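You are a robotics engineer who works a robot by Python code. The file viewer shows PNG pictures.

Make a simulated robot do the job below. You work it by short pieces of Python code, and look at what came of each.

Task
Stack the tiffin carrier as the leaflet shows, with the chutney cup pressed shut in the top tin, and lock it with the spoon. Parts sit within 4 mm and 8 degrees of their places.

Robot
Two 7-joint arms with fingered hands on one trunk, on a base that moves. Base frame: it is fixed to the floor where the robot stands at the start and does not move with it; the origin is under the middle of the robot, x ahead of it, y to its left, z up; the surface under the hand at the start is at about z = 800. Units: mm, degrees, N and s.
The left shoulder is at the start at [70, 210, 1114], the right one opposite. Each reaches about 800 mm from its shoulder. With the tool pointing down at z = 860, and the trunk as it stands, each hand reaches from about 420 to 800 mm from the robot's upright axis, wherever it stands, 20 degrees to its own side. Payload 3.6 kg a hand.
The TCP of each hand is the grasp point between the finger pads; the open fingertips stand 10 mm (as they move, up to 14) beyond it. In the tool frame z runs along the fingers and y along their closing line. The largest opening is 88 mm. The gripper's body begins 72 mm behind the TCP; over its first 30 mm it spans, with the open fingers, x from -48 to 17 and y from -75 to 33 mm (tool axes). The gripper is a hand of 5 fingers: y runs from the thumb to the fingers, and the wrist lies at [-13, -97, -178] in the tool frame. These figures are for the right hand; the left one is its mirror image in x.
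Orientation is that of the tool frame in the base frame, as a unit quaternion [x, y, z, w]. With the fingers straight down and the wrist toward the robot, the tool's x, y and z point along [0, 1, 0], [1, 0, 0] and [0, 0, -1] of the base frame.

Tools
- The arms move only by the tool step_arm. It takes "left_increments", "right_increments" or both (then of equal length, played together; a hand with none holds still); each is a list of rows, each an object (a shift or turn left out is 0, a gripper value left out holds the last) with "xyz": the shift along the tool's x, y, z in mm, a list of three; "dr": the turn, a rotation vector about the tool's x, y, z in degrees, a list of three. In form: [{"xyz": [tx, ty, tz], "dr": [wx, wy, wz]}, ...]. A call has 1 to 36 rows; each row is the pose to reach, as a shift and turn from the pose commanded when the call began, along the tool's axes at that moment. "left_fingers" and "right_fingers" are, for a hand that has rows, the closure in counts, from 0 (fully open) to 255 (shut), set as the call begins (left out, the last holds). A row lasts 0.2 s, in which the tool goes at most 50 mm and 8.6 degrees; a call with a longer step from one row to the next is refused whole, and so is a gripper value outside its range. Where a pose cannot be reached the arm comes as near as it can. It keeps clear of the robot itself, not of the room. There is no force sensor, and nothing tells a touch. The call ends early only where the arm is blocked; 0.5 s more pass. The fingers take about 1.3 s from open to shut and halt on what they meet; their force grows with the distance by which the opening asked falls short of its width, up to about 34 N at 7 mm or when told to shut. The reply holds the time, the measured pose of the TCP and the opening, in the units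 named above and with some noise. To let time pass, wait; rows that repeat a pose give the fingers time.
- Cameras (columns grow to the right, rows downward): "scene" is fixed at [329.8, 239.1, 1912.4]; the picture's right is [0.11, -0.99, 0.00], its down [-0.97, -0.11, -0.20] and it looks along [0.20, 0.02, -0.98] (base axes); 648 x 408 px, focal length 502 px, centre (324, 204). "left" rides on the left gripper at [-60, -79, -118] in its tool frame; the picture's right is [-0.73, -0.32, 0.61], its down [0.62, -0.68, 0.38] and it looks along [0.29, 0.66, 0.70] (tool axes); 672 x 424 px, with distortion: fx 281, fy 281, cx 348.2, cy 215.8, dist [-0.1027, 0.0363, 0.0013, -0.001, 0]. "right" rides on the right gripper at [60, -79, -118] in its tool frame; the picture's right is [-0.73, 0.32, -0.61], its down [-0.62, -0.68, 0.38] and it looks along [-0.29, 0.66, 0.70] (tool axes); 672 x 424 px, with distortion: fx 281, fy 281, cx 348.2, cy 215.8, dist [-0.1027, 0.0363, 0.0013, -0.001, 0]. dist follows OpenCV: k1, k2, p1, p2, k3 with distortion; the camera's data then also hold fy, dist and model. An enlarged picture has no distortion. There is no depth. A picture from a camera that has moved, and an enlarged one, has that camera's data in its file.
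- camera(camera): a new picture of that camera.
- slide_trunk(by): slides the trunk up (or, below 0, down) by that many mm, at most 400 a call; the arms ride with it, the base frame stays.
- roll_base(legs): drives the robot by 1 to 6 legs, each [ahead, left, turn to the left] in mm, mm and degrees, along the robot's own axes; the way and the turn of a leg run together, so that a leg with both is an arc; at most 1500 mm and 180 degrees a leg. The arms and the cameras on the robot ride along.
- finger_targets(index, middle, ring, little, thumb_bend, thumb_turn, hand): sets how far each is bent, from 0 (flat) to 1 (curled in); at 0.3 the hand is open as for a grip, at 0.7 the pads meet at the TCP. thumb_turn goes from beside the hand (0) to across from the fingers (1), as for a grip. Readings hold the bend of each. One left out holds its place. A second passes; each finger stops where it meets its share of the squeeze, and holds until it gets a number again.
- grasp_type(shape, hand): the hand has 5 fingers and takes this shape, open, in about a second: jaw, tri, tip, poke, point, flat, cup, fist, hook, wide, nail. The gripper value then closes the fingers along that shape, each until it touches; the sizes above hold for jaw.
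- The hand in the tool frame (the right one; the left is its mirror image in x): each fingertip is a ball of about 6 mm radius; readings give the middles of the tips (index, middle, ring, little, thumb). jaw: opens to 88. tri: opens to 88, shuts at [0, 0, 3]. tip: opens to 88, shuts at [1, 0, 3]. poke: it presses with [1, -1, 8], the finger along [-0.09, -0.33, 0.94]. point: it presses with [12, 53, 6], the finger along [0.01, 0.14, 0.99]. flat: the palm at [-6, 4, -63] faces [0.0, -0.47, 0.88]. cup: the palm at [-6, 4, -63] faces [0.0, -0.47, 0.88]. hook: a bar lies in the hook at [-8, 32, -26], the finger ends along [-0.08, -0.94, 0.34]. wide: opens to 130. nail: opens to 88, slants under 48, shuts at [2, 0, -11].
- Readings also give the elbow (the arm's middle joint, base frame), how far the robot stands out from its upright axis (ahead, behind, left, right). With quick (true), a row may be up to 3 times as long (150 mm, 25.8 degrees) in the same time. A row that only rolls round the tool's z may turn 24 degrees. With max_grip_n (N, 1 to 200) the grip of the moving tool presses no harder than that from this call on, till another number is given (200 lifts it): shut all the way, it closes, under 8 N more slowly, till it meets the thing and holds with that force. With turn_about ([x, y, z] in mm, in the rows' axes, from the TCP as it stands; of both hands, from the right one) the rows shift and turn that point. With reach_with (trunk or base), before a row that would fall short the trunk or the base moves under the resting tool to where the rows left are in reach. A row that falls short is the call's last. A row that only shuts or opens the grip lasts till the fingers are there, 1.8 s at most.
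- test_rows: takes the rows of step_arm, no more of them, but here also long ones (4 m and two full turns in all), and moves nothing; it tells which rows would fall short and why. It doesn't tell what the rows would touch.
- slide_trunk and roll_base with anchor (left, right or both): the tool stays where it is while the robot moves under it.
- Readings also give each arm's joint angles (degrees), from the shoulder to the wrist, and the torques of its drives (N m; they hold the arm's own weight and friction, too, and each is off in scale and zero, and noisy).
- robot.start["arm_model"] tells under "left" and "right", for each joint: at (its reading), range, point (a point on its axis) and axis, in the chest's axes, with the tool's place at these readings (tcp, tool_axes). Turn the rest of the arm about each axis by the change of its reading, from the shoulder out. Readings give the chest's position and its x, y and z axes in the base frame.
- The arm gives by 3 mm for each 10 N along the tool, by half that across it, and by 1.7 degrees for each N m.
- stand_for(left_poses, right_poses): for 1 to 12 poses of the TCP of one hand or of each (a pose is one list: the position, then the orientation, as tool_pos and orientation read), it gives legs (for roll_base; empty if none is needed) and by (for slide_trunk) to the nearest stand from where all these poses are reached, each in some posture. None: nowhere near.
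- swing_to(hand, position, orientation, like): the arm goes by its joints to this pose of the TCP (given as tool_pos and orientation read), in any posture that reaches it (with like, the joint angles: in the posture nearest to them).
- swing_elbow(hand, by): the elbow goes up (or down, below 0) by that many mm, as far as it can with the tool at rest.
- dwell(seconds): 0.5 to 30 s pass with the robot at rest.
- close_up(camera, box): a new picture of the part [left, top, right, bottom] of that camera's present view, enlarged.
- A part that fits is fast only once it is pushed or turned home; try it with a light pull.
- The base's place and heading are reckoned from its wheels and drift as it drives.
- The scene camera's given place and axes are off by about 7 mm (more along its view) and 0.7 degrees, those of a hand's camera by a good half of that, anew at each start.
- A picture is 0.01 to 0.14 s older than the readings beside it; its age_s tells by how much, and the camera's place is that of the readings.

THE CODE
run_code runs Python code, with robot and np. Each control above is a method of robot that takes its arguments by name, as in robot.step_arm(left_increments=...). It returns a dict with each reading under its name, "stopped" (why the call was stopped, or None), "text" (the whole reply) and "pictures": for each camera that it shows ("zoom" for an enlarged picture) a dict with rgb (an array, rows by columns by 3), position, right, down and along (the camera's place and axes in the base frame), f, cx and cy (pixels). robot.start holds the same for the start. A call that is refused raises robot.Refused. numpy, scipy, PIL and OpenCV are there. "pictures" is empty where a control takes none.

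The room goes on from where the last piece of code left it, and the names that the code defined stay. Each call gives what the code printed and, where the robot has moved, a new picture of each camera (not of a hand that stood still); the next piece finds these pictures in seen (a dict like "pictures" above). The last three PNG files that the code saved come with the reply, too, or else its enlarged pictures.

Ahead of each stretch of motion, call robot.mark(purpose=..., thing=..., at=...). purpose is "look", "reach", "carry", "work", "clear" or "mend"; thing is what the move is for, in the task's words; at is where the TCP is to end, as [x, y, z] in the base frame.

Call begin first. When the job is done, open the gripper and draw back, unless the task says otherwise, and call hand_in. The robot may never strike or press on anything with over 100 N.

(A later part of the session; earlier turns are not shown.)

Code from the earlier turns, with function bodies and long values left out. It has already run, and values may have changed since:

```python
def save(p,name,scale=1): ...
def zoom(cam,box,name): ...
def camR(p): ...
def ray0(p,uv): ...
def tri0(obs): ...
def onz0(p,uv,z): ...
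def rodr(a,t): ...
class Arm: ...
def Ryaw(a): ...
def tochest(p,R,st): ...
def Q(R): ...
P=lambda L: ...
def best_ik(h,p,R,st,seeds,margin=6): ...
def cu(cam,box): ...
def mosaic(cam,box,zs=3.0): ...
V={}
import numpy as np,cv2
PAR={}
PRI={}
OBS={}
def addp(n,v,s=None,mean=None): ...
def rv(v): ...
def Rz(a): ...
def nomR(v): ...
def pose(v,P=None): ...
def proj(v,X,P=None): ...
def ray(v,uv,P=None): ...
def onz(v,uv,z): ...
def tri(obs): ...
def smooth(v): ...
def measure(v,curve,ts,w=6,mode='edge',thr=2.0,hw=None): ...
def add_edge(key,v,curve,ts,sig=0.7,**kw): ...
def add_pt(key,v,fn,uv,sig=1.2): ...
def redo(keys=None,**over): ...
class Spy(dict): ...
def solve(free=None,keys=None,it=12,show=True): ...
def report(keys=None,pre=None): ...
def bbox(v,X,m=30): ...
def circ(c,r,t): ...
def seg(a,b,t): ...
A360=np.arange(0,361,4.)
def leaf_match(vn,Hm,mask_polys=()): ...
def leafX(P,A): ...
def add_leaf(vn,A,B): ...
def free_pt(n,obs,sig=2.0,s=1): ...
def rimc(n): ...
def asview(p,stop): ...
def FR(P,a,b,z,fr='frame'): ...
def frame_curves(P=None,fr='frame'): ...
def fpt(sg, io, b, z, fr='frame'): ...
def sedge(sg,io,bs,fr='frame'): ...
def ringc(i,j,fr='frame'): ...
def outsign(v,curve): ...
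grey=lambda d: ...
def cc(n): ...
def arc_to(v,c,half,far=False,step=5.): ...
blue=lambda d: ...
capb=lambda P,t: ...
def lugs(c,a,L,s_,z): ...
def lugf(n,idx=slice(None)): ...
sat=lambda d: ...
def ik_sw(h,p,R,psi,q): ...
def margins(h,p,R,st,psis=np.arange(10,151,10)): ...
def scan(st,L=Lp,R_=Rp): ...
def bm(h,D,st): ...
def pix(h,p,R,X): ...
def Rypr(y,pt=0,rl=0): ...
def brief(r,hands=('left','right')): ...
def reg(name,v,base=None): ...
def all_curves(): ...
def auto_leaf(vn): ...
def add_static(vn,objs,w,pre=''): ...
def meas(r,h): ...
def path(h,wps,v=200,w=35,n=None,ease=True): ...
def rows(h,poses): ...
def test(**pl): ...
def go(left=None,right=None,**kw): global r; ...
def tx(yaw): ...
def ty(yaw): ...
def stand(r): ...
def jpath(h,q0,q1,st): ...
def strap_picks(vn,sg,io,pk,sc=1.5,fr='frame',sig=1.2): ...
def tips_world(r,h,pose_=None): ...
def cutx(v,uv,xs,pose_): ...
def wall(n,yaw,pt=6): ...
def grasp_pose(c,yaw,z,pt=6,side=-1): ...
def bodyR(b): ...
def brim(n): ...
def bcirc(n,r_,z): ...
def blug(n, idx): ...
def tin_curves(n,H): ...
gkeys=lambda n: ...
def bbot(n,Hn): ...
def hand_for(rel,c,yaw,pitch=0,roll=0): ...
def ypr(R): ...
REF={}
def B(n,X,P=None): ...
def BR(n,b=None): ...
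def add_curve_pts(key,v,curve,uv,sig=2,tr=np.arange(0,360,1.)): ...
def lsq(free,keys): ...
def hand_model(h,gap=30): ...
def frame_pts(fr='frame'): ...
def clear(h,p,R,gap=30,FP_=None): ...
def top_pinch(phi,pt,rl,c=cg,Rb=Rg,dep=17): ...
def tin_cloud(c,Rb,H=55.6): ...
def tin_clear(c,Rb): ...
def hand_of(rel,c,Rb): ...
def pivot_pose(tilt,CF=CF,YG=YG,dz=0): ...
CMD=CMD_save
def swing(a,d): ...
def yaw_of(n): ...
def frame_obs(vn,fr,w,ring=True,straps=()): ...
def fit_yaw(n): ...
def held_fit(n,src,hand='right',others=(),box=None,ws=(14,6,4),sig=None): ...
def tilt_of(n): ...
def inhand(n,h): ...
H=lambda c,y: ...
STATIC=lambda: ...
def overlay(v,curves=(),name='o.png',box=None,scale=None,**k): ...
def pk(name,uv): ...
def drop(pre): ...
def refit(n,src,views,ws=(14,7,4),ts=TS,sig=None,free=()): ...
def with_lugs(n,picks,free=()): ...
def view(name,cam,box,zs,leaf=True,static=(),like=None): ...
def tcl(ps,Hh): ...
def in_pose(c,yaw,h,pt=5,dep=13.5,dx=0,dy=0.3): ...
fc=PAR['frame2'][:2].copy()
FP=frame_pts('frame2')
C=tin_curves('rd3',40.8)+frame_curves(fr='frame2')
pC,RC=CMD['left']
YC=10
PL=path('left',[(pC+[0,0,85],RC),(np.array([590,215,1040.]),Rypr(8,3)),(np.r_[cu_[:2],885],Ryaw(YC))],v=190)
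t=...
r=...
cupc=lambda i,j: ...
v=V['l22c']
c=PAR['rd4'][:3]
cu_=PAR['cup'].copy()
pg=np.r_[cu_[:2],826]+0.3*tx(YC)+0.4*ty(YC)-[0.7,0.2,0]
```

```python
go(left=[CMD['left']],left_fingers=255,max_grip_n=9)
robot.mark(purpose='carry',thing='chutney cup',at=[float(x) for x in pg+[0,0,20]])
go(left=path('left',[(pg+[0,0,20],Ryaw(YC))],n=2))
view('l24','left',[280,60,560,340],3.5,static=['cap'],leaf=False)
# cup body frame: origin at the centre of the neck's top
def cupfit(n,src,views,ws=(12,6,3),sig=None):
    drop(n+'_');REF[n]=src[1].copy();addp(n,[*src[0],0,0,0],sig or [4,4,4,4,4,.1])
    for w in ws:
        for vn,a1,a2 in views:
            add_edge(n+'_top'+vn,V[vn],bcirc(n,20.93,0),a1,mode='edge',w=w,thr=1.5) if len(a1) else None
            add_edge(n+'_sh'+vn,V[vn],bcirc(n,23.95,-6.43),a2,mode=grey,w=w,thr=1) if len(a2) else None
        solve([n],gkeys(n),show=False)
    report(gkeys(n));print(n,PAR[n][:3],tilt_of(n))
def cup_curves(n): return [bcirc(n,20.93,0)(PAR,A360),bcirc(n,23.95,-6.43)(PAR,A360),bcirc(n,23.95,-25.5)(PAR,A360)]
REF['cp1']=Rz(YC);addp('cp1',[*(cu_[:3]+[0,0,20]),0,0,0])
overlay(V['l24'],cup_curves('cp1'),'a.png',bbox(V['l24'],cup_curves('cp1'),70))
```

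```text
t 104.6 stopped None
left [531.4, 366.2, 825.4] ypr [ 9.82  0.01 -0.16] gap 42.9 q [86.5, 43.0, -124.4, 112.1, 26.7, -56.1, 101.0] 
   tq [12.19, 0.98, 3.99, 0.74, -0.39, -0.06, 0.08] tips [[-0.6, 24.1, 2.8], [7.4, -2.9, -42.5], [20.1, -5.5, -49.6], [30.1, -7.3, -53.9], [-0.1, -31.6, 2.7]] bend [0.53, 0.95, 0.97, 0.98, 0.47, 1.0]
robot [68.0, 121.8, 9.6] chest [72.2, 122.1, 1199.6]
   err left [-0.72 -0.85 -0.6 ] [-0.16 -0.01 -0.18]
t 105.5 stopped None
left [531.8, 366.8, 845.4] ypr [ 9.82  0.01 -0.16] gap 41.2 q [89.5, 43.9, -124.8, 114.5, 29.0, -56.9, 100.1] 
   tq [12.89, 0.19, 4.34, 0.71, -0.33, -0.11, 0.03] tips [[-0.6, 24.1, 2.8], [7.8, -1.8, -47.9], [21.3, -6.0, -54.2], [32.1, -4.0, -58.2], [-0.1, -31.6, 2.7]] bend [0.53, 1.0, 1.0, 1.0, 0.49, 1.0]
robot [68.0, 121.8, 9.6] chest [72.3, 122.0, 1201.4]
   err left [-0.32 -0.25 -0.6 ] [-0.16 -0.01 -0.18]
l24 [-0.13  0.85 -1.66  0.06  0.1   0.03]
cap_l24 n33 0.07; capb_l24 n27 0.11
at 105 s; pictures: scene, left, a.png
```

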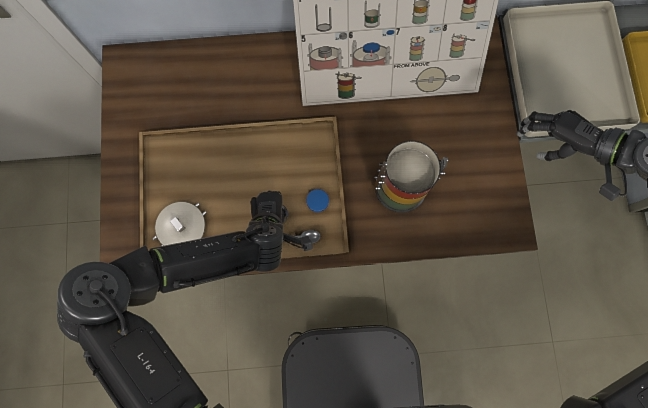

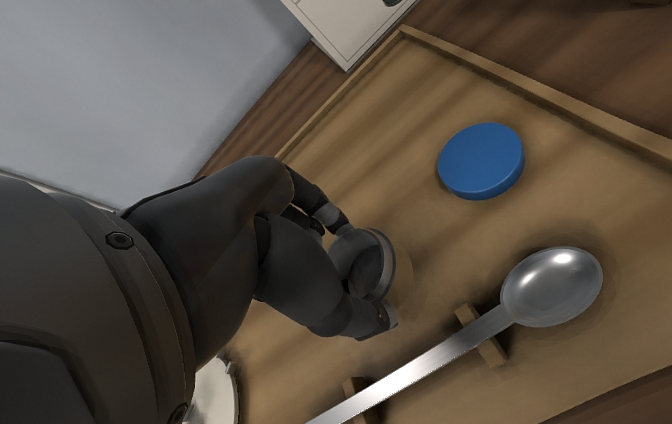

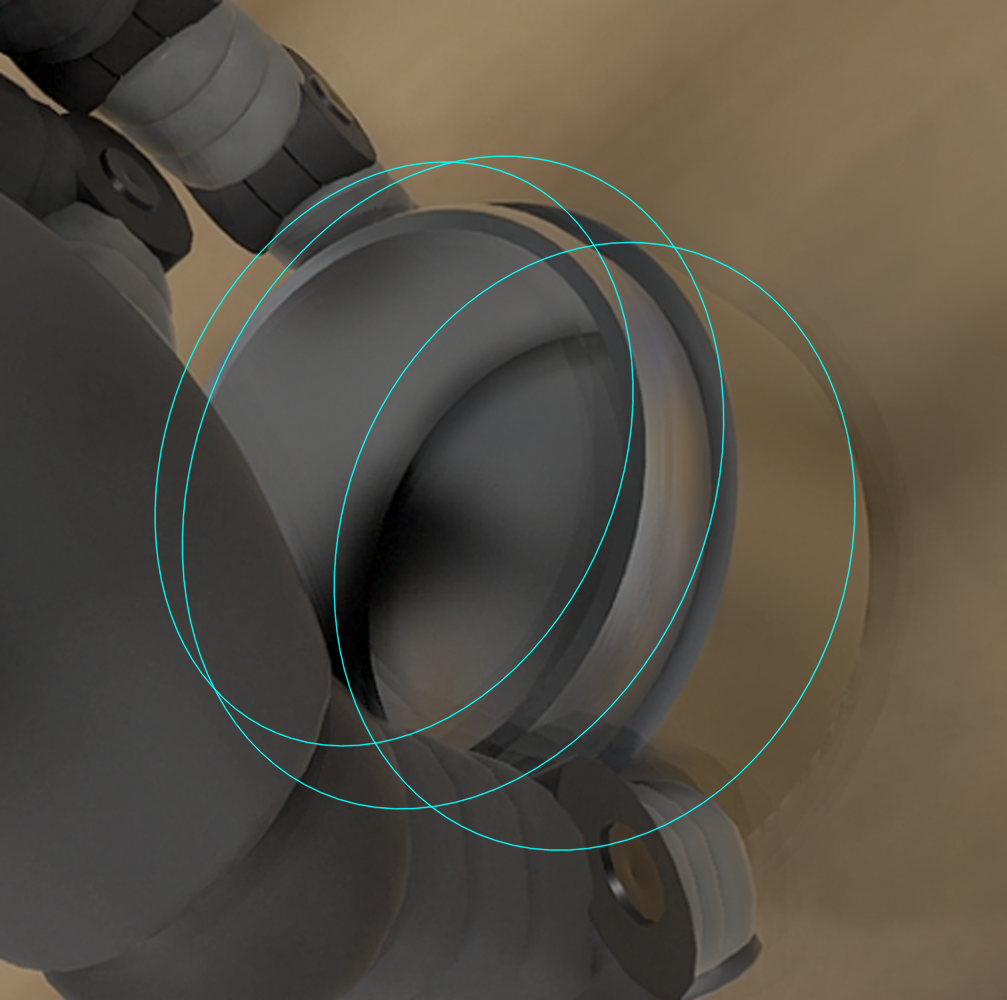

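```python
PRI['cp1']=(PAR['cp1'].copy(),np.array([8,8,2,5,5,.1]))
add_curve_pts('cp1_a',V['l24'],bcirc('cp1',20.93,0),pk('a.png',[(212,390),(290,275),(370,222),(440,209),(530,230),(610,305),(645,420),(633,545),(580,660),(530,715)]),1)
add_curve_pts('cp1_b',V['l24'],bcirc('cp1',23.95,-6.43),pk('a.png',[(530,204),(620,238),(695,320),(737,450),(722,590),(670,705)]),1)
lsq(['cp1'],gkeys('cp1'));report(gkeys('cp1'));print(tilt_of('cp1'))
overlay(V['l24'],cup_curves('cp1'),'a.png',bbox(V['l24'],cup_curves('cp1'),70))
rel=inhand('cp1','left');print(rel[0]);rc=PAR['rd4'][:2].copy()
PL=path('left',[H([540,345,915],10),H([597,200,1048],10),H([*rc,1040],10),H([*rc,1002],10)],v=170)
def cupclear(p,R):
    X=np.vstack([circ([0,0,z],24,A360) for z in(0,-14,-27.6)])@(R@rel[1]).T+p+R@rel[0];return round(np.linalg.norm(X[:,None]-FP[None],axis=2).min()-1.3)
print([(clear('left',*p,gap=45)[0],cupclear(*p)) for p in PL]);print(ypr(PL[-1][1]))
```

```text
cp1 [529.69 368.13 853.68   0.14  -0.22   0.  ]
cp1_a n10 0.73; cp1_b n6 1.34
[10.   -0.24  0.1 ]
[ 1.48 -2.2  -7.68]
[(176, 197), (164, 184), (151, 166), (139, 142), (119, 117), (98, 92), (74, 67), (53, 41), (36, 20), (29, 18), (33, 14), (42, 23), (38, 33), (29, 33)]
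[10.    0.24 -0.1 ]
at 105 s; pictures: a.png
```

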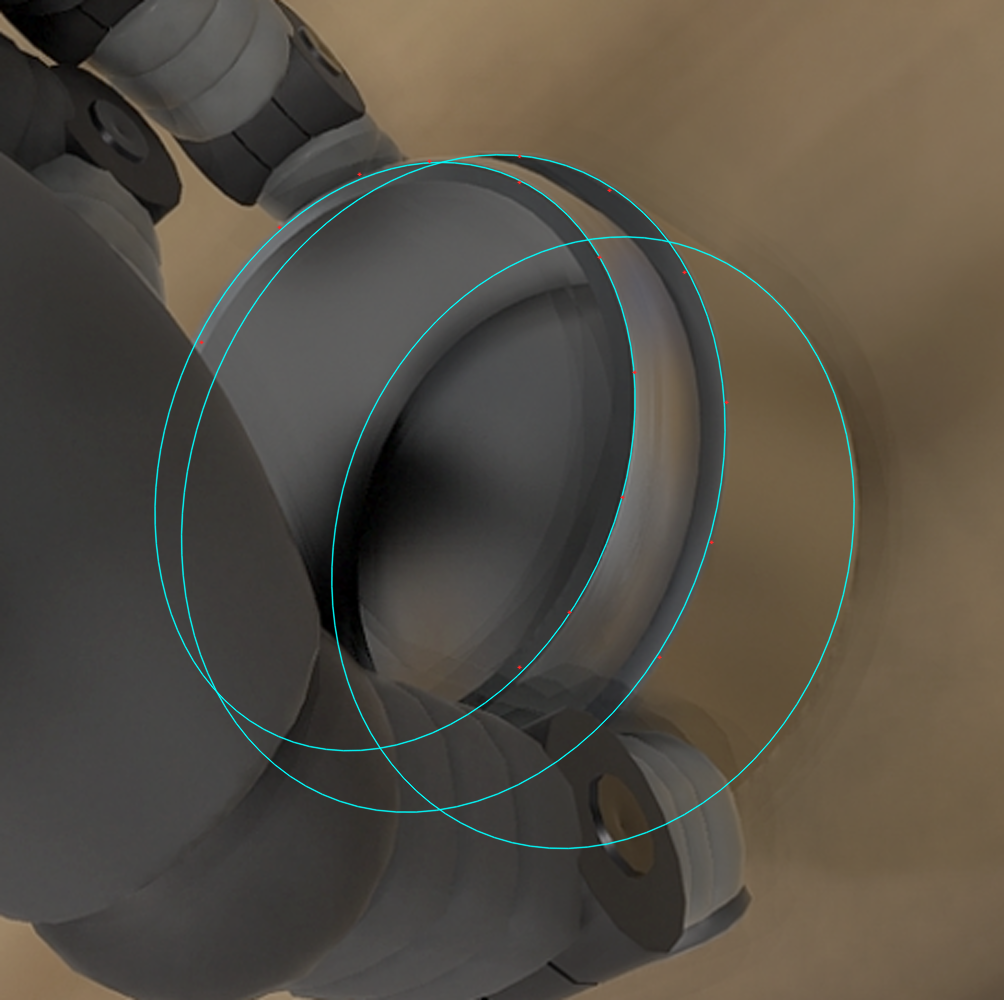

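```python
robot.mark(purpose='carry',thing='chutney cup',at=[float(x) for x in H([*rc,949],10)[0]])
go(left=PL)
view('r25','right',[60,40,440,320],3.5,static=[],like='r22');view('l25','left',[240,0,600,424],2.8)
refit('rd5','rd4',['r25','l25'],sig=[3,3,3,1,1,.3],free=['n_l25','n_r25'])
pC,RC=CMD['left'];REF['cp2']=RC@rel[1];addp('cp2',[*(pC+RC@rel[0]),0,0,0],[5,5,5,4,4,.1])
C=cup_curves('cp2')+[brim('rd5')(PAR,A360)]
overlay(V['r25'],C,'a.png',bbox(V['r25'],C,30));overlay(V['l25'],C,'b.png',bbox(V['l25'],C,30))
```

```text
t 108.7 stopped None
left [631.1, 95.9, 993.0] ypr [ 9.98  0.57 -0.03] gap 40.9 q [96.2, -2.0, -103.1, 80.1, 60.9, -74.8, 89.9] 
   tq [14.84, 1.65, 4.8, -0.8, -0.49, 0.02, 0.09] tips [[-0.6, 24.1, 2.8], [7.4, -2.5, -48.8], [21.6, -5.2, -54.9], [30.4, -5.3, -58.2], [0.4, -29.8, 2.9]] bend [0.53, 1.0, 1.0, 1.0, 0.49, 1.0]
robot [68.0, 121.8, 9.6] chest [73.8, 120.5, 1204.1]
   err left [-0.36 -0.91 -1.31] [ 0.01  0.34 -0.02]
leaf r25 78
leaf r25 79
r25 [ 0.18 -0.06 -0.18 -0.06 -0.02  0.  ]
leaf_r25 n158 0.05
leaf l25 81
leaf l25 85
l25 [ 0.06  0.25 -0.19  0.05  0.02  0.02]
leaf_l25 n170 0.06
rd5_rimr25 n57 0.57; rd5_riml25 n53 0.34
rd5 [629.08  97.81 963.44] [ 9.8   0.05 -0.13]
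at 109 s; pictures: scene, left, a.png, b.png
```

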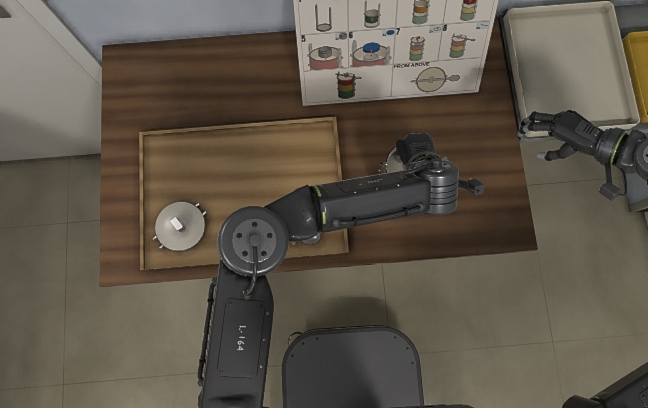

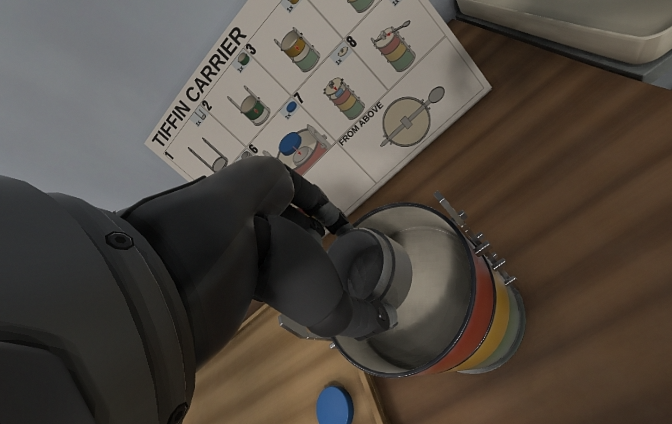

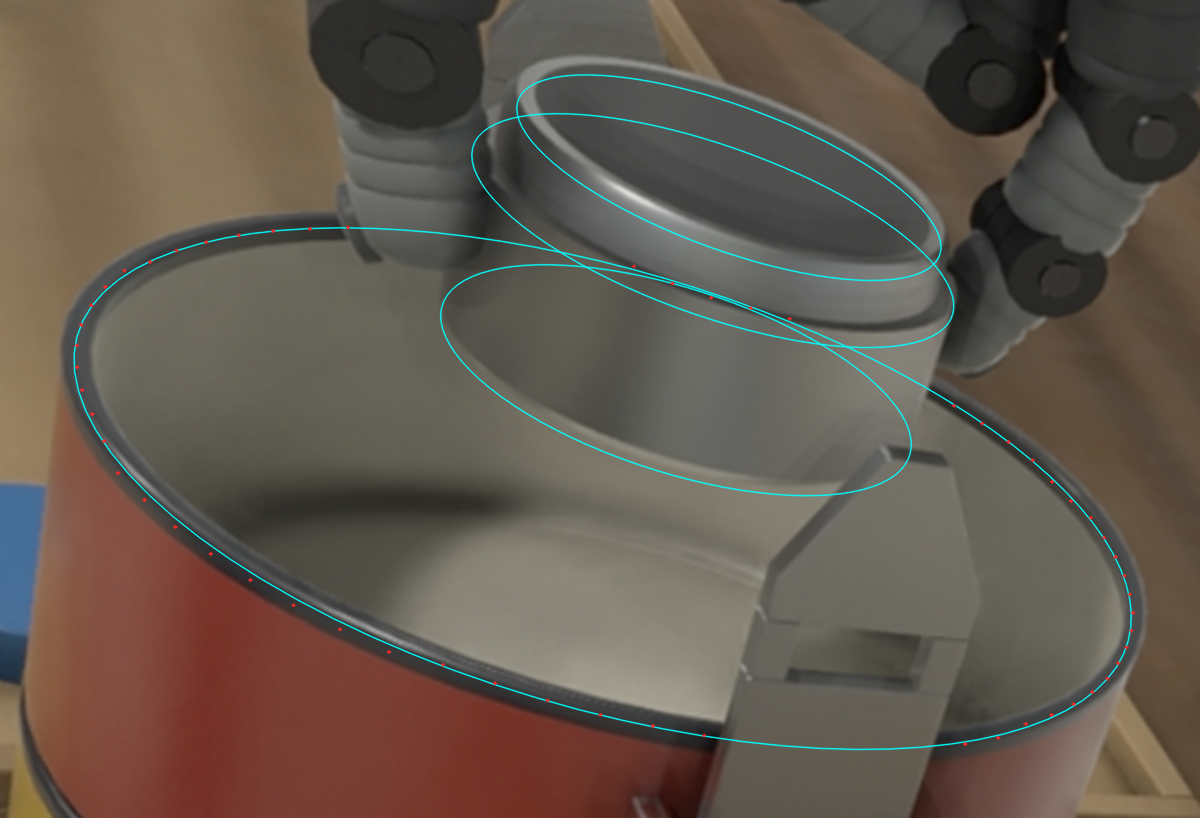

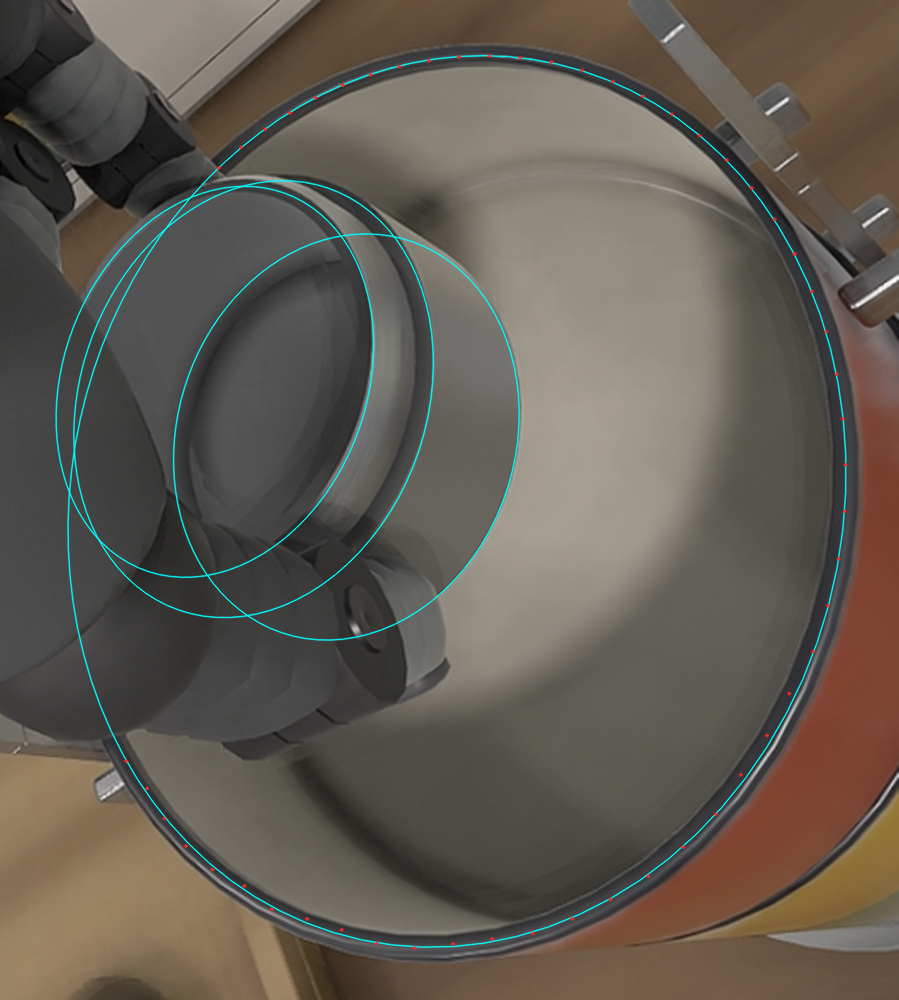

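```python
add_curve_pts('cp2_a',V['r25'],bcirc('cp2',20.93,0),pk('a.png',[(520,80),(590,55),(700,72),(820,125),(915,200),(943,245)]),1)
add_curve_pts('cp2_b',V['r25'],bcirc('cp2',23.95,-6.43),pk('a.png',[(560,235),(700,300),(850,331),(930,320)]),1)
add_curve_pts('cp2_c',V['l25'],bcirc('cp2',20.93,0),pk('b.png',[(85,295),(150,215),(245,181),(320,205),(368,290),(370,390),(325,495)]),1)
add_curve_pts('cp2_d',V['l25'],bcirc('cp2',23.95,-6.43),pk('b.png',[(310,179),(385,225),(430,330),(420,440),(375,530)]),1)
lsq(['cp2'],gkeys('cp2'));report(gkeys('cp2'));print(tilt_of('cp2'))
addp('floor',[51,-42]);flc=lambda P,t:B('rd5',circ([0,0,P['floor'][1]],P['floor'][0],t),P)
add_curve_pts('rdf_a',V['l25'],flc,pk('b.png',[(460,187),(570,173),(680,195),(750,232)]),1)
add_curve_pts('rdf_b',V['r25'],flc,pk('a.png',[(560,525),(660,540),(760,572)]),1)
add_curve_pts('rdf_c',V['s22'],flc,np.array([(530,203),(660,228),(750,295),(808,420)])*648/1200,1)
lsq(['floor'],gkeys('rdf'));report(gkeys('rdf'))
rel=inhand('cp2','left');print(rel[0])
```

```text
cp2 [ 628.31   96.81 1004.15    0.27    0.98    0.  ]
cp2_a n6 2.07; cp2_b n4 0.91; cp2_c n7 1.16; cp2_d n5 0.64
[10.    0.92  0.44]
floor [ 50.76 -37.19]
rdf_a n4 2.51; rdf_b n3 1.09; rdf_c n4 1.71
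[ 0.52 -3.15 -9.82]
at 109 s; pictures: none, as the robot has not moved
```

```python
rc=PAR['rd5'][:2].copy()
PL=[H([*rc,z],10) for z in(998,986,974,964,957,953,950.7)]
robot.mark(purpose='carry',thing='chutney cup',at=[float(x) for x in PL[-1][0]])
go(left=PL)
view('r26','right',[60,40,440,320],3.5,static=[],like='r25');view('l26','left',[240,0,600,424],2.8)
pC,RC=CMD['left'];REF['cp3']=RC@rel[1];addp('cp3',[*(pC+RC@rel[0]),0,0,0],[5,5,5,4,4,.1])
C=cup_curves('cp3')+[brim('rd5')(PAR,A360)]
overlay(V['r26'],C,'a.png',bbox(V['r26'],C,30));overlay(V['l26'],C,'b.png',bbox(V['l26'],C,30))
```

```text
t 110.6 stopped None
left [632.9, 97.8, 941.1] ypr [ 9.82 -0.52 -0.61] gap 40.7 q [85.8, -1.4, -100.5, 78.9, 49.4, -75.4, 90.2] 
   tq [13.69, -0.14, 3.97, -0.37, -0.27, 0.09, 0.01] tips [[-0.6, 24.1, 2.8], [7.4, -2.5, -48.8], [21.6, -5.2, -54.9], [30.4, -5.3, -58.2], [0.4, -29.8, 2.9]] bend [0.53, 1.0, 1.0, 1.0, 0.49, 1.0]
robot [68.0, 121.8, 9.6] chest [73.4, 120.3, 1203.7]
   err left [0.5  0.03 0.18] [-0.1   0.15 -0.18]
leaf r26 79
leaf r26 79
r26 [ 0.15 -0.11 -0.19 -0.06 -0.02  0.  ]
leaf_r26 n158 0.05
leaf l26 60
leaf l26 61
l26 [-0.62  0.41  0.66 -0.   -0.07  0.09]
leaf_l26 n122 0.05
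at 111 s; pictures: scene, left, a.png, b.png
```

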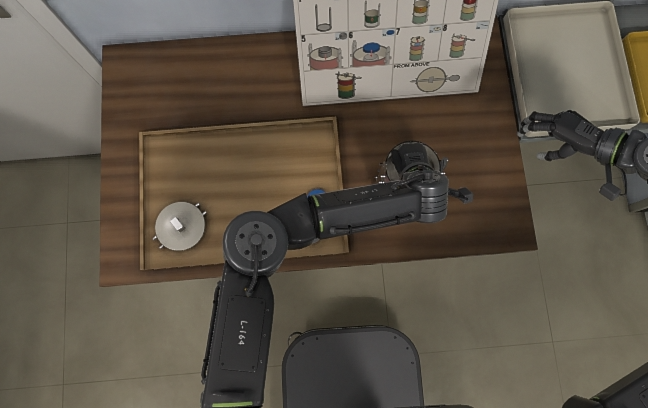

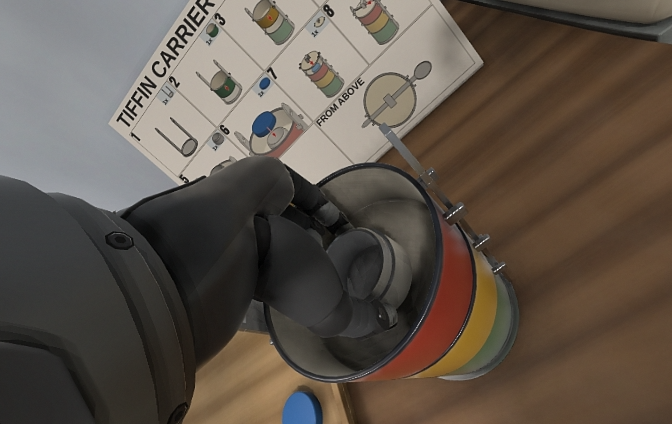

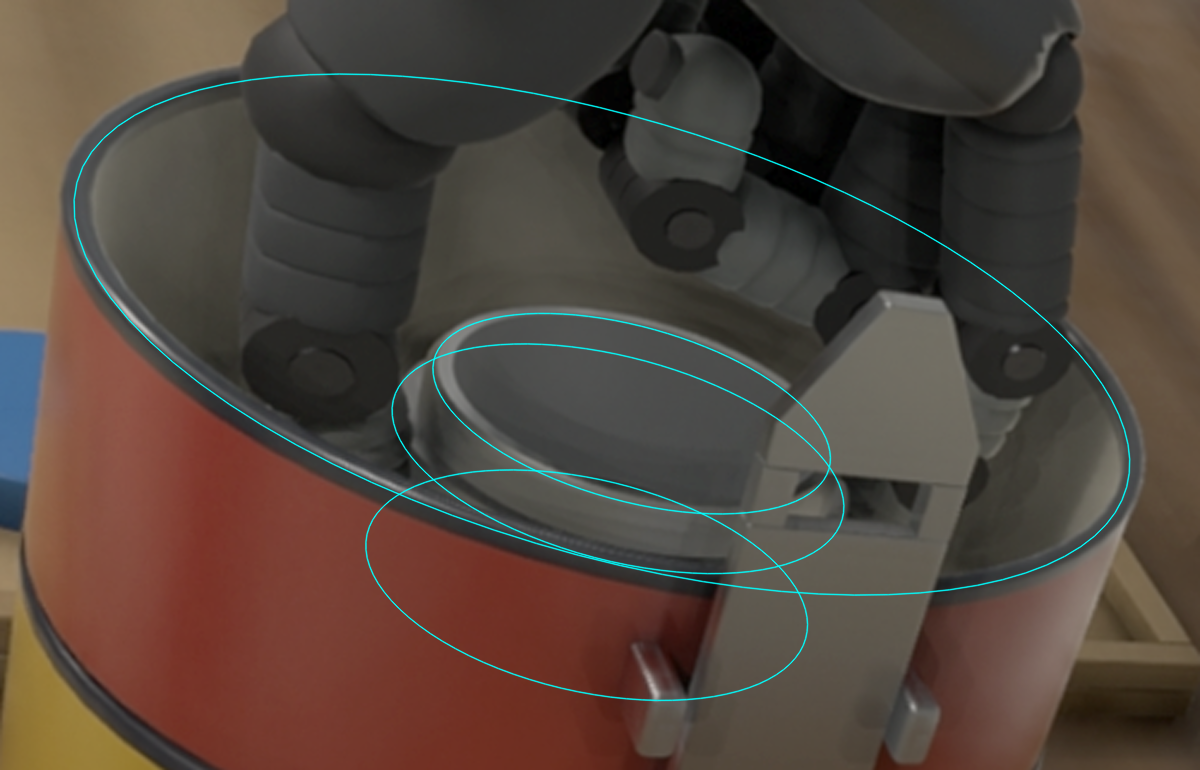

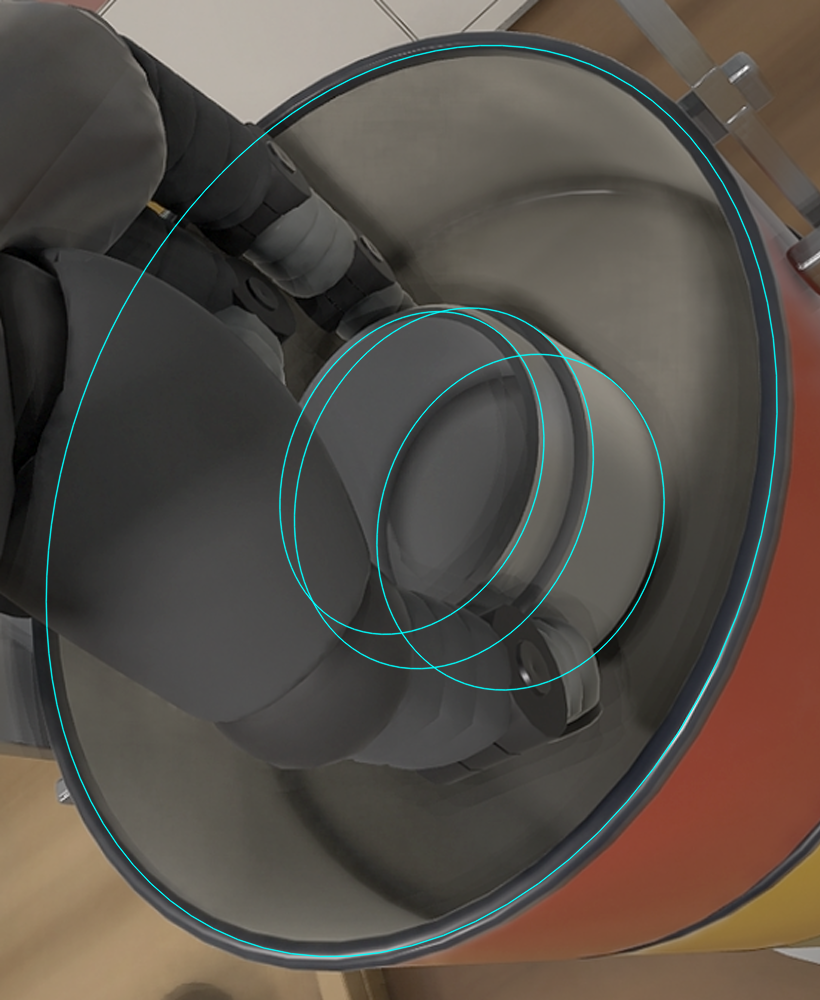

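```python
robot.mark(purpose='clear',thing='chutney cup',at=[630,110,1025])
go(left=[(pC+[-0.5,0,-0.6],RC)],left_fingers=97)
pC,RC=CMD['left'];ca_=PAR['cap'].copy();pg=np.r_[ca_[:2],818.6]+1.0*ty(YC)
PL=path('left',[(pC+[0,0,85],RC),(np.array([600,200,1030.]),Ryaw(YC)),(pg+[0,-4,70],Ryaw(YC)),(pg+[0,0,14],Ryaw(YC))],v=180)
print([clear('left',*p,gap=55)[0] for p in PL])
robot.mark(purpose='reach',thing='blue cap',at=[float(x) for x in pg])
go(left=PL)
view('l27','left',[280,0,560,380],3.2,static=['cap']);view('r27','right',[60,40,440,320],3.5,static=[],like='r26')
V['s27']=asview(cu('scene',[365,130,465,200]),'s0')
addp('cp4',[*rc,951,0,0,0],[5,5,5,1,1,.1]);REF['cp4']=Rz(10)
C=cup_curves('cp4')+[brim('rd5')(PAR,A360)]
overlay(V['r27'],C,'a.png',bbox(V['r27'],C,30));overlay(V['s27'],C,'b.png');overlay(V['l27'],[cc('cap')(PAR,A360)]+list(tips_world(r,'left')[[0,4]]),'c.png')
```

```text
t 112.2 stopped None
left [630.7, 98.5, 939.6] ypr [ 9.82 -0.52 -0.61] gap 54.7 q [85.8, -1.4, -100.5, 79.1, 49.3, -75.4, 90.4] 
   tq [15.13, 0.18, 4.63, -0.02, -0.42, 0.04, 0.05] tips [[0.0, 32.9, 3.5], [8.2, -3.5, -39.9], [21.1, -5.6, -47.5], [30.4, -6.6, -52.9], [0.1, -33.3, 2.6]] bend [0.45, 0.93, 0.96, 0.97, 0.44, 1.0]
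robot [68.0, 121.8, 9.6] chest [73.7, 120.3, 1203.6]
   err left [-1.2   0.73 -0.72] [-0.1   0.15 -0.18]
[16, 26, 39, 28, 23, 34, 52, 67, 80, 90, 94, 97, 97]
t 115.3 stopped None
left [574.9, 283.6, 831.6] ypr [9.9  0.24 0.1 ] gap 54.6 q [86.4, 25.9, -122.0, 101.6, 35.2, -59.2, 103.6] 
   tq [13.65, 1.06, 4.13, 0.25, -0.41, -0.13, 0.1] tips [[0.0, 32.9, 3.5], [8.2, -3.5, -39.9], [21.0, -5.5, -46.1], [30.0, -6.9, -52.1], [0.1, -33.3, 2.6]] bend [0.45, 0.93, 0.95, 0.96, 0.44, 1.0]
robot [68.0, 121.8, 9.6] chest [73.1, 121.2, 1203.6]
   err left [-0.79 -0.26 -1.  ] [ 0.06  0.25 -0.1 ]
leaf l27 10
leaf l27 12
l27 [-0.83  0.64 -0.28 -0.05 -0.08  0.05]
cap_l27 n23 0.13; capb_l27 n22 0.07; leaf_l27 n24 0.16
leaf r27 79
leaf r27 79
r27 [-0.08  0.97 -0.23  0.04  0.03 -0.02]
leaf_r27 n158 0.07
at 115 s; pictures: scene, left, a.png, b.png, c.png
```

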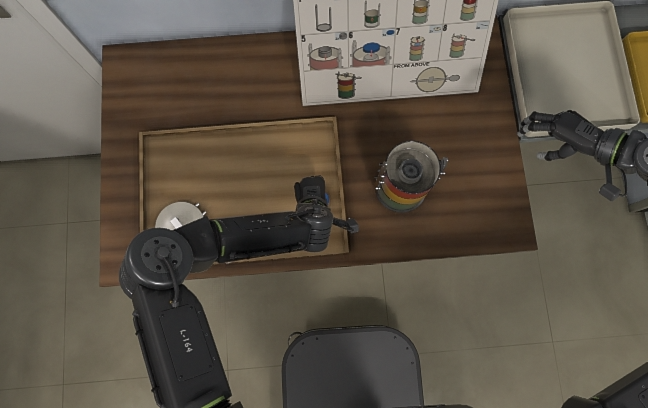

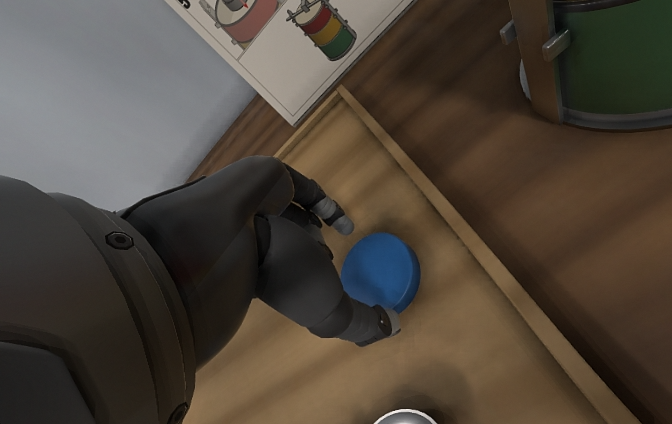

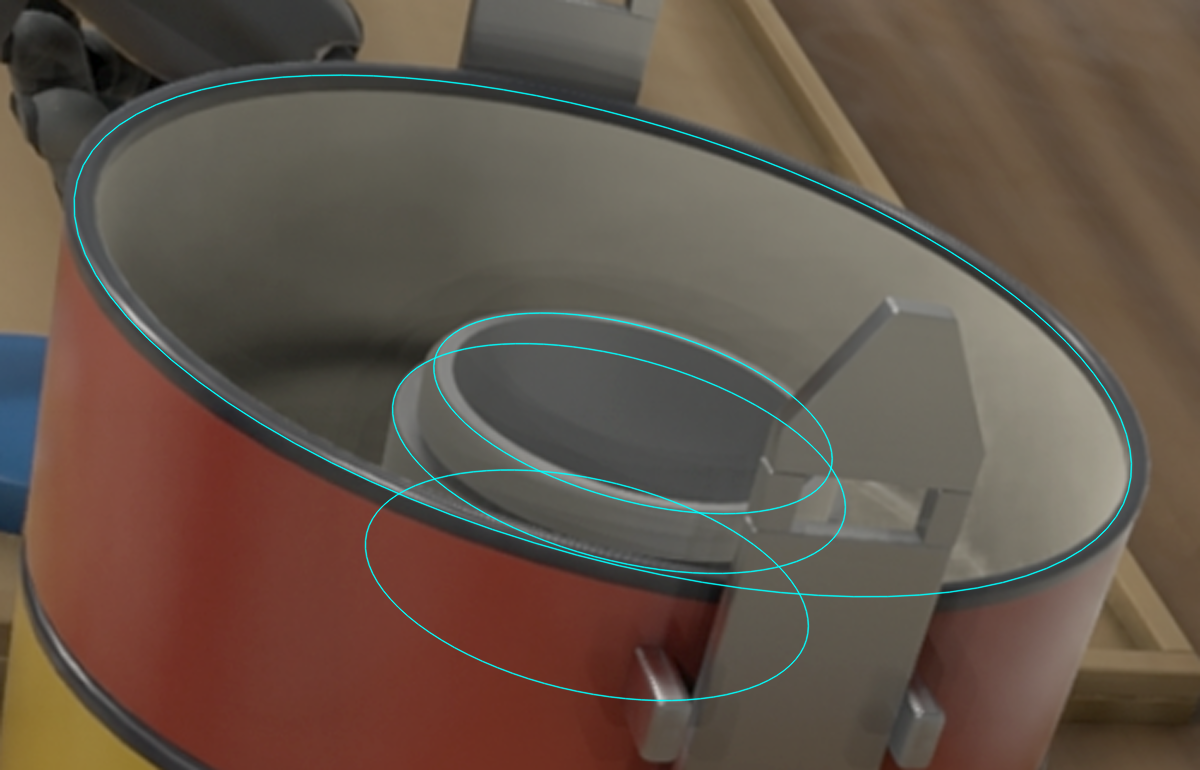

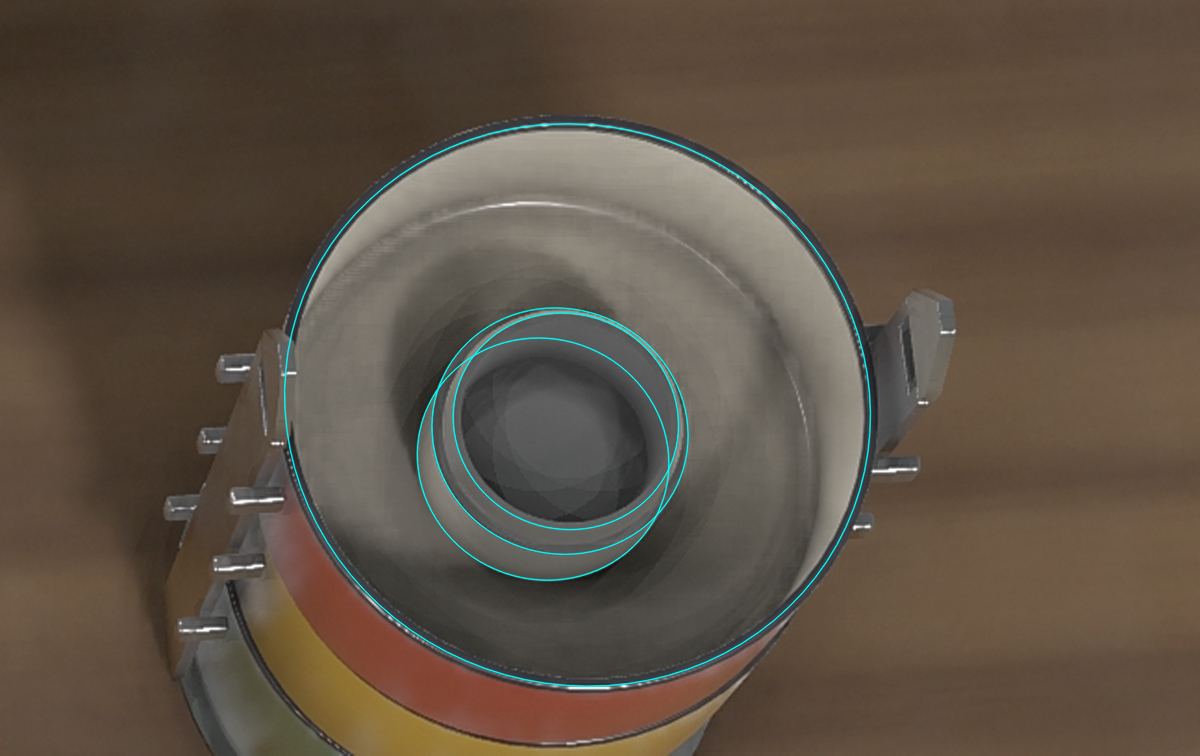

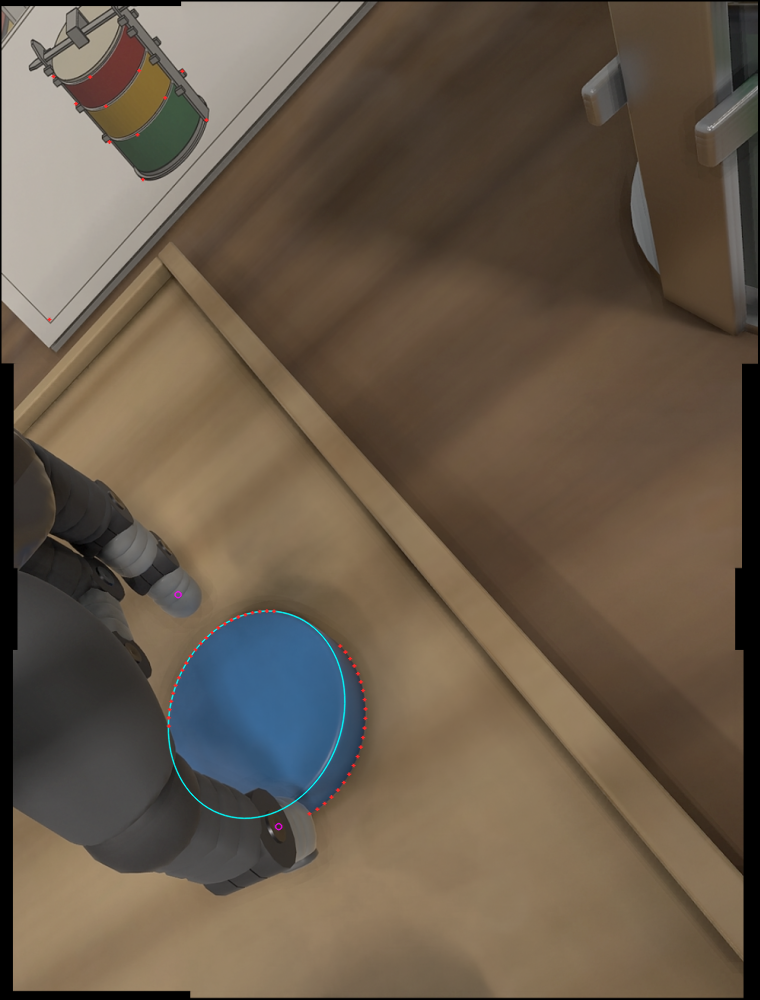

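```python
pg=np.r_[ca_[:2],819.3]+[1.9,-0.1,0]
go(left=[(pg+[0,0,10],Ryaw(YC)),(pg+[0,0,4],Ryaw(YC)),(pg,Ryaw(YC))],left_fingers=72)
go(left=[CMD['left']],left_fingers=255,max_grip_n=10)
robot.mark(purpose='carry',thing='blue cap',at=[float(x) for x in pg+[0,0,20]])
go(left=path('left',[(pg+[0,0,20],Ryaw(YC))],n=2))
view('l28','left',[280,0,560,380],3.2)
def capfit(n,src,views,ws=(20,8,3),sig=None):
    drop(n+'_');REF[n]=src[1].copy();addp(n,[*src[0],0,0,0],sig or [5,5,2,4,4,.1])
    for w in ws:
        for vn in views:
            v=V[vn];c=PAR[n][:3];R=BR(n);t,_=pose(v);d=R.T@(t-c);a=np.degrees(np.arctan2(d[1],d[0]))
            add_edge(n+'_top'+vn,v,bcirc(n,25.2,0),a+180+np.arange(-80,81,5.),mode=blue,w=w,thr=2.5)
            add_edge(n+'_bot'+vn,v,bcirc(n,25.4,-10.26),a+np.arange(-75,76,5.),mode=blue,w=w,thr=2.5)
        solve([n],gkeys(n),show=False)
    report(gkeys(n));print(n,PAR[n][:3],tilt_of(n))
def cap_curves(n): return [bcirc(n,25.2,0)(PAR,A360),bcirc(n,25.4,-10.26)(PAR,A360)]
capfit('cpa1',(ca_[:3]+[-1.5,0,20],Rz(10)),['l28'])
overlay(V['l28'],cap_curves('cpa1'),'a.png',bbox(V['l28'],cap_curves('cpa1'),70))
```

```text
t 116.3 stopped None
left [576.1, 284.6, 818.3] ypr [9.9  0.24 0.1 ] gap 63.8 q [84.6, 25.3, -122.1, 99.7, 33.8, -58.4, 103.9] 
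   tq [13.65, 0.39, 4.06, 0.07, -0.42, -0.05, 0.11] tips [[0.0, 38.1, 3.0], [8.2, -3.5, -39.9], [21.0, -5.5, -46.1], [30.0, -6.9, -52.1], [-0.2, -38.4, 2.9]] bend [0.41, 0.93, 0.95, 0.96, 0.4, 1.0]
robot [68.0, 121.8, 9.6] chest [73.1, 121.2, 1203.5]
   err left [-0.51  1.01 -1.  ] [ 0.06  0.25 -0.1 ]
t 118.2 stopped None
left [576.1, 284.6, 818.3] ypr [9.9  0.24 0.1 ] gap 43.8 q [84.6, 25.3, -122.1, 99.7, 33.7, -58.4, 103.9] 
   tq [14.11, 0.63, 4.15, 0.28, -0.36, -0.09, 0.06] tips [[0.3, 26.9, 3.3], [7.9, -2.8, -45.6], [20.9, -5.8, -51.9], [30.0, -6.0, -57.1], [0.0, -31.0, 2.8]] bend [0.51, 0.98, 0.99, 1.0, 0.48, 1.0]
robot [68.0, 121.8, 9.6] chest [73.0, 121.2, 1203.5]
   err left [-0.51  1.01 -1.  ] [ 0.06  0.25 -0.1 ]
t 119.1 stopped None
left [576.4, 283.0, 838.5] ypr [ 9.9   0.09 -0.07] gap 44.2 q [87.8, 26.0, -122.2, 102.4, 36.2, -59.3, 103.5] 
   tq [14.58, 0.84, 3.99, 0.25, -0.31, -0.01, 0.01] tips [[-0.3, 27.1, 2.7], [8.6, -1.9, -48.8], [20.5, -5.4, -54.9], [30.5, -4.9, -59.0], [0.0, -31.0, 2.8]] bend [0.51, 1.0, 1.0, 1.0, 0.48, 1.0]
robot [68.0, 121.8, 9.6] chest [73.4, 120.8, 1201.6]
   err left [-0.21 -0.59 -0.8 ] [-0.09  0.07 -0.1 ]
leaf l28 16
leaf l28 16
l28 [ 0.45 -0.12  0.24  0.03 -0.04 -0.04]
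leaf_l28 n32 0.12
cpa1_topl28 n17 0.22; cpa1_botl28 n21 0.02
cpa1 [573.69 283.53 838.82] [10.    0.39  0.48]
at 119 s; pictures: scene, left, a.png
```

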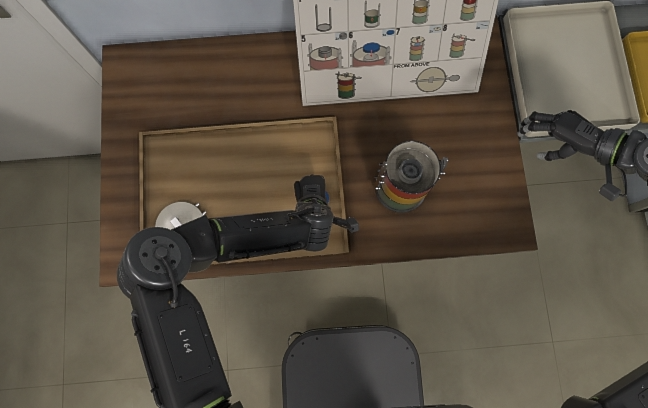

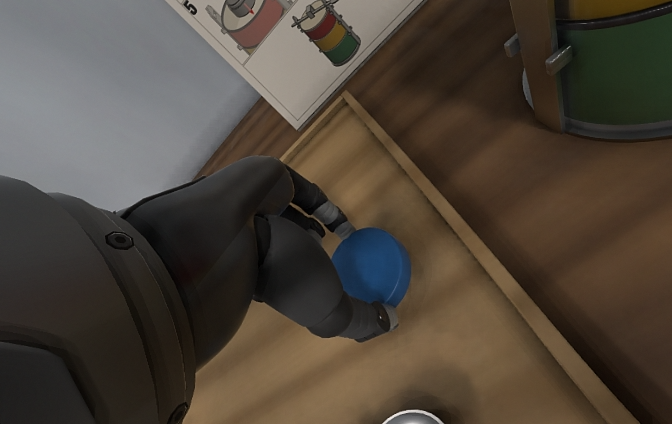

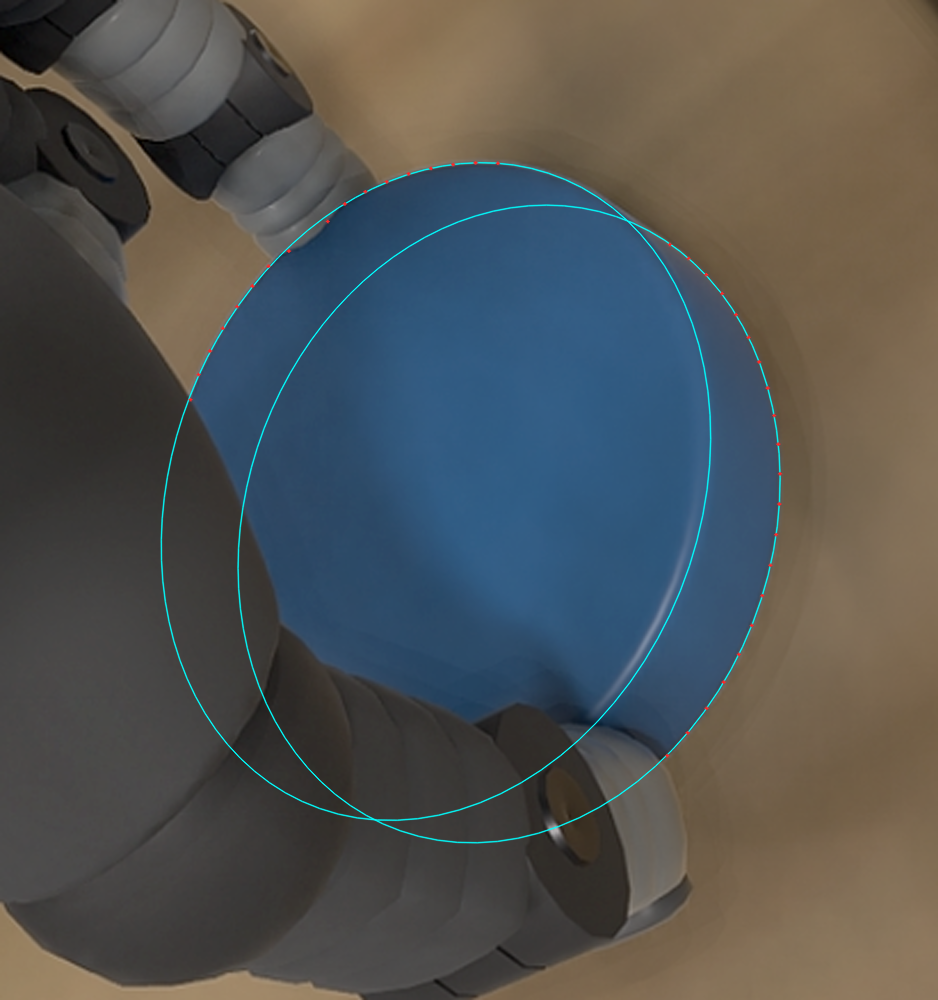

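```python
rel=inhand('cpa1','left');print(rel[0])
PL=path('left',[H([576,280,930],10),H([600,190,1032],10),H([*rc,1022],10),H([*rc,977],10)],v=170)
def cupclear(p,R):
    X=np.vstack([circ([0,0,z],25.4,A360) for z in(0,-10.3)])@(R@rel[1]).T+p+R@rel[0];return round(np.linalg.norm(X[:,None]-FP[None],axis=2).min()-1.3)
print([(clear('left',*p,gap=45)[0],cupclear(*p)) for p in PL])
robot.mark(purpose='carry',thing='blue cap',at=[float(x) for x in H([*rc,956],10)[0]])
go(left=PL)
view('r29','right',[60,40,440,320],3.5,static=[],like='r27');view('l29','left',[240,0,600,424],2.8)
refit('rd6','rd5',['r29','l29'],sig=[3,3,3,1,1,.3],free=['n_l29','n_r29'])
pC,RC=CMD['left'];capfit('cpa2',(pC+RC@rel[0],RC@rel[1]),['l29','r29'],ws=(12,6,3))
C=cap_curves('cpa2')+cup_curves('cp4')+[brim('rd6')(PAR,A360)]
overlay(V['r29'],C,'a.png',bbox(V['r29'],C,30));overlay(V['l29'],C,'b.png',bbox(V['l29'],C[:5],60))
```

```text
[ 0.46 -2.88  0.48]
[(96, 107), (95, 106), (97, 101), (93, 89), (79, 69), (59, 48), (38, 26), (24, 15), (22, 19), (30, 14), (34, 25), (26, 32), (21, 32)]
t 122.2 stopped None
left [632.4, 98.0, 976.9] ypr [ 9.91 -0.35 -0.6 ] gap 44.0 q [95.1, -2.0, -105.1, 80.4, 58.9, -72.9, 92.0] 
   tq [14.75, 1.12, 4.72, -0.95, -0.47, 0.03, 0.1] tips [[-0.3, 27.1, 2.7], [7.7, -1.6, -50.1], [20.5, -5.4, -54.9], [30.5, -4.9, -59.0], [0.0, -31.0, 2.8]] bend [0.51, 1.0, 1.0, 1.0, 0.48, 1.0]
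robot [68.0, 121.8, 9.6] chest [72.9, 120.4, 1203.9]
   err left [ 0.41  0.13 -0.61] [-0.12  0.01 -0.1 ]
leaf r29 80
leaf r29 79
r29 [-0.08  0.94 -0.17  0.05  0.02 -0.01]
leaf_r29 n158 0.08
leaf l29 75
leaf l29 81
l29 [-0.38  0.65  0.56  0.01 -0.07  0.12]
leaf_l29 n162 0.06
rd6_rimr29 n60 1.05; rd6_riml29 n47 0.58
rd6 [629.16  97.52 963.57] [ 9.8  -0.13  0.39]
cpa2_topl29 n17 0.27; cpa2_botl29 n19 0.21; cpa2_topr29 n29 1.75; cpa2_botr29 n20 0.19
cpa2 [629.61  97.12 977.05] [10.    0.55  0.05]
at 122 s; pictures: scene, left, a.png, b.png
```

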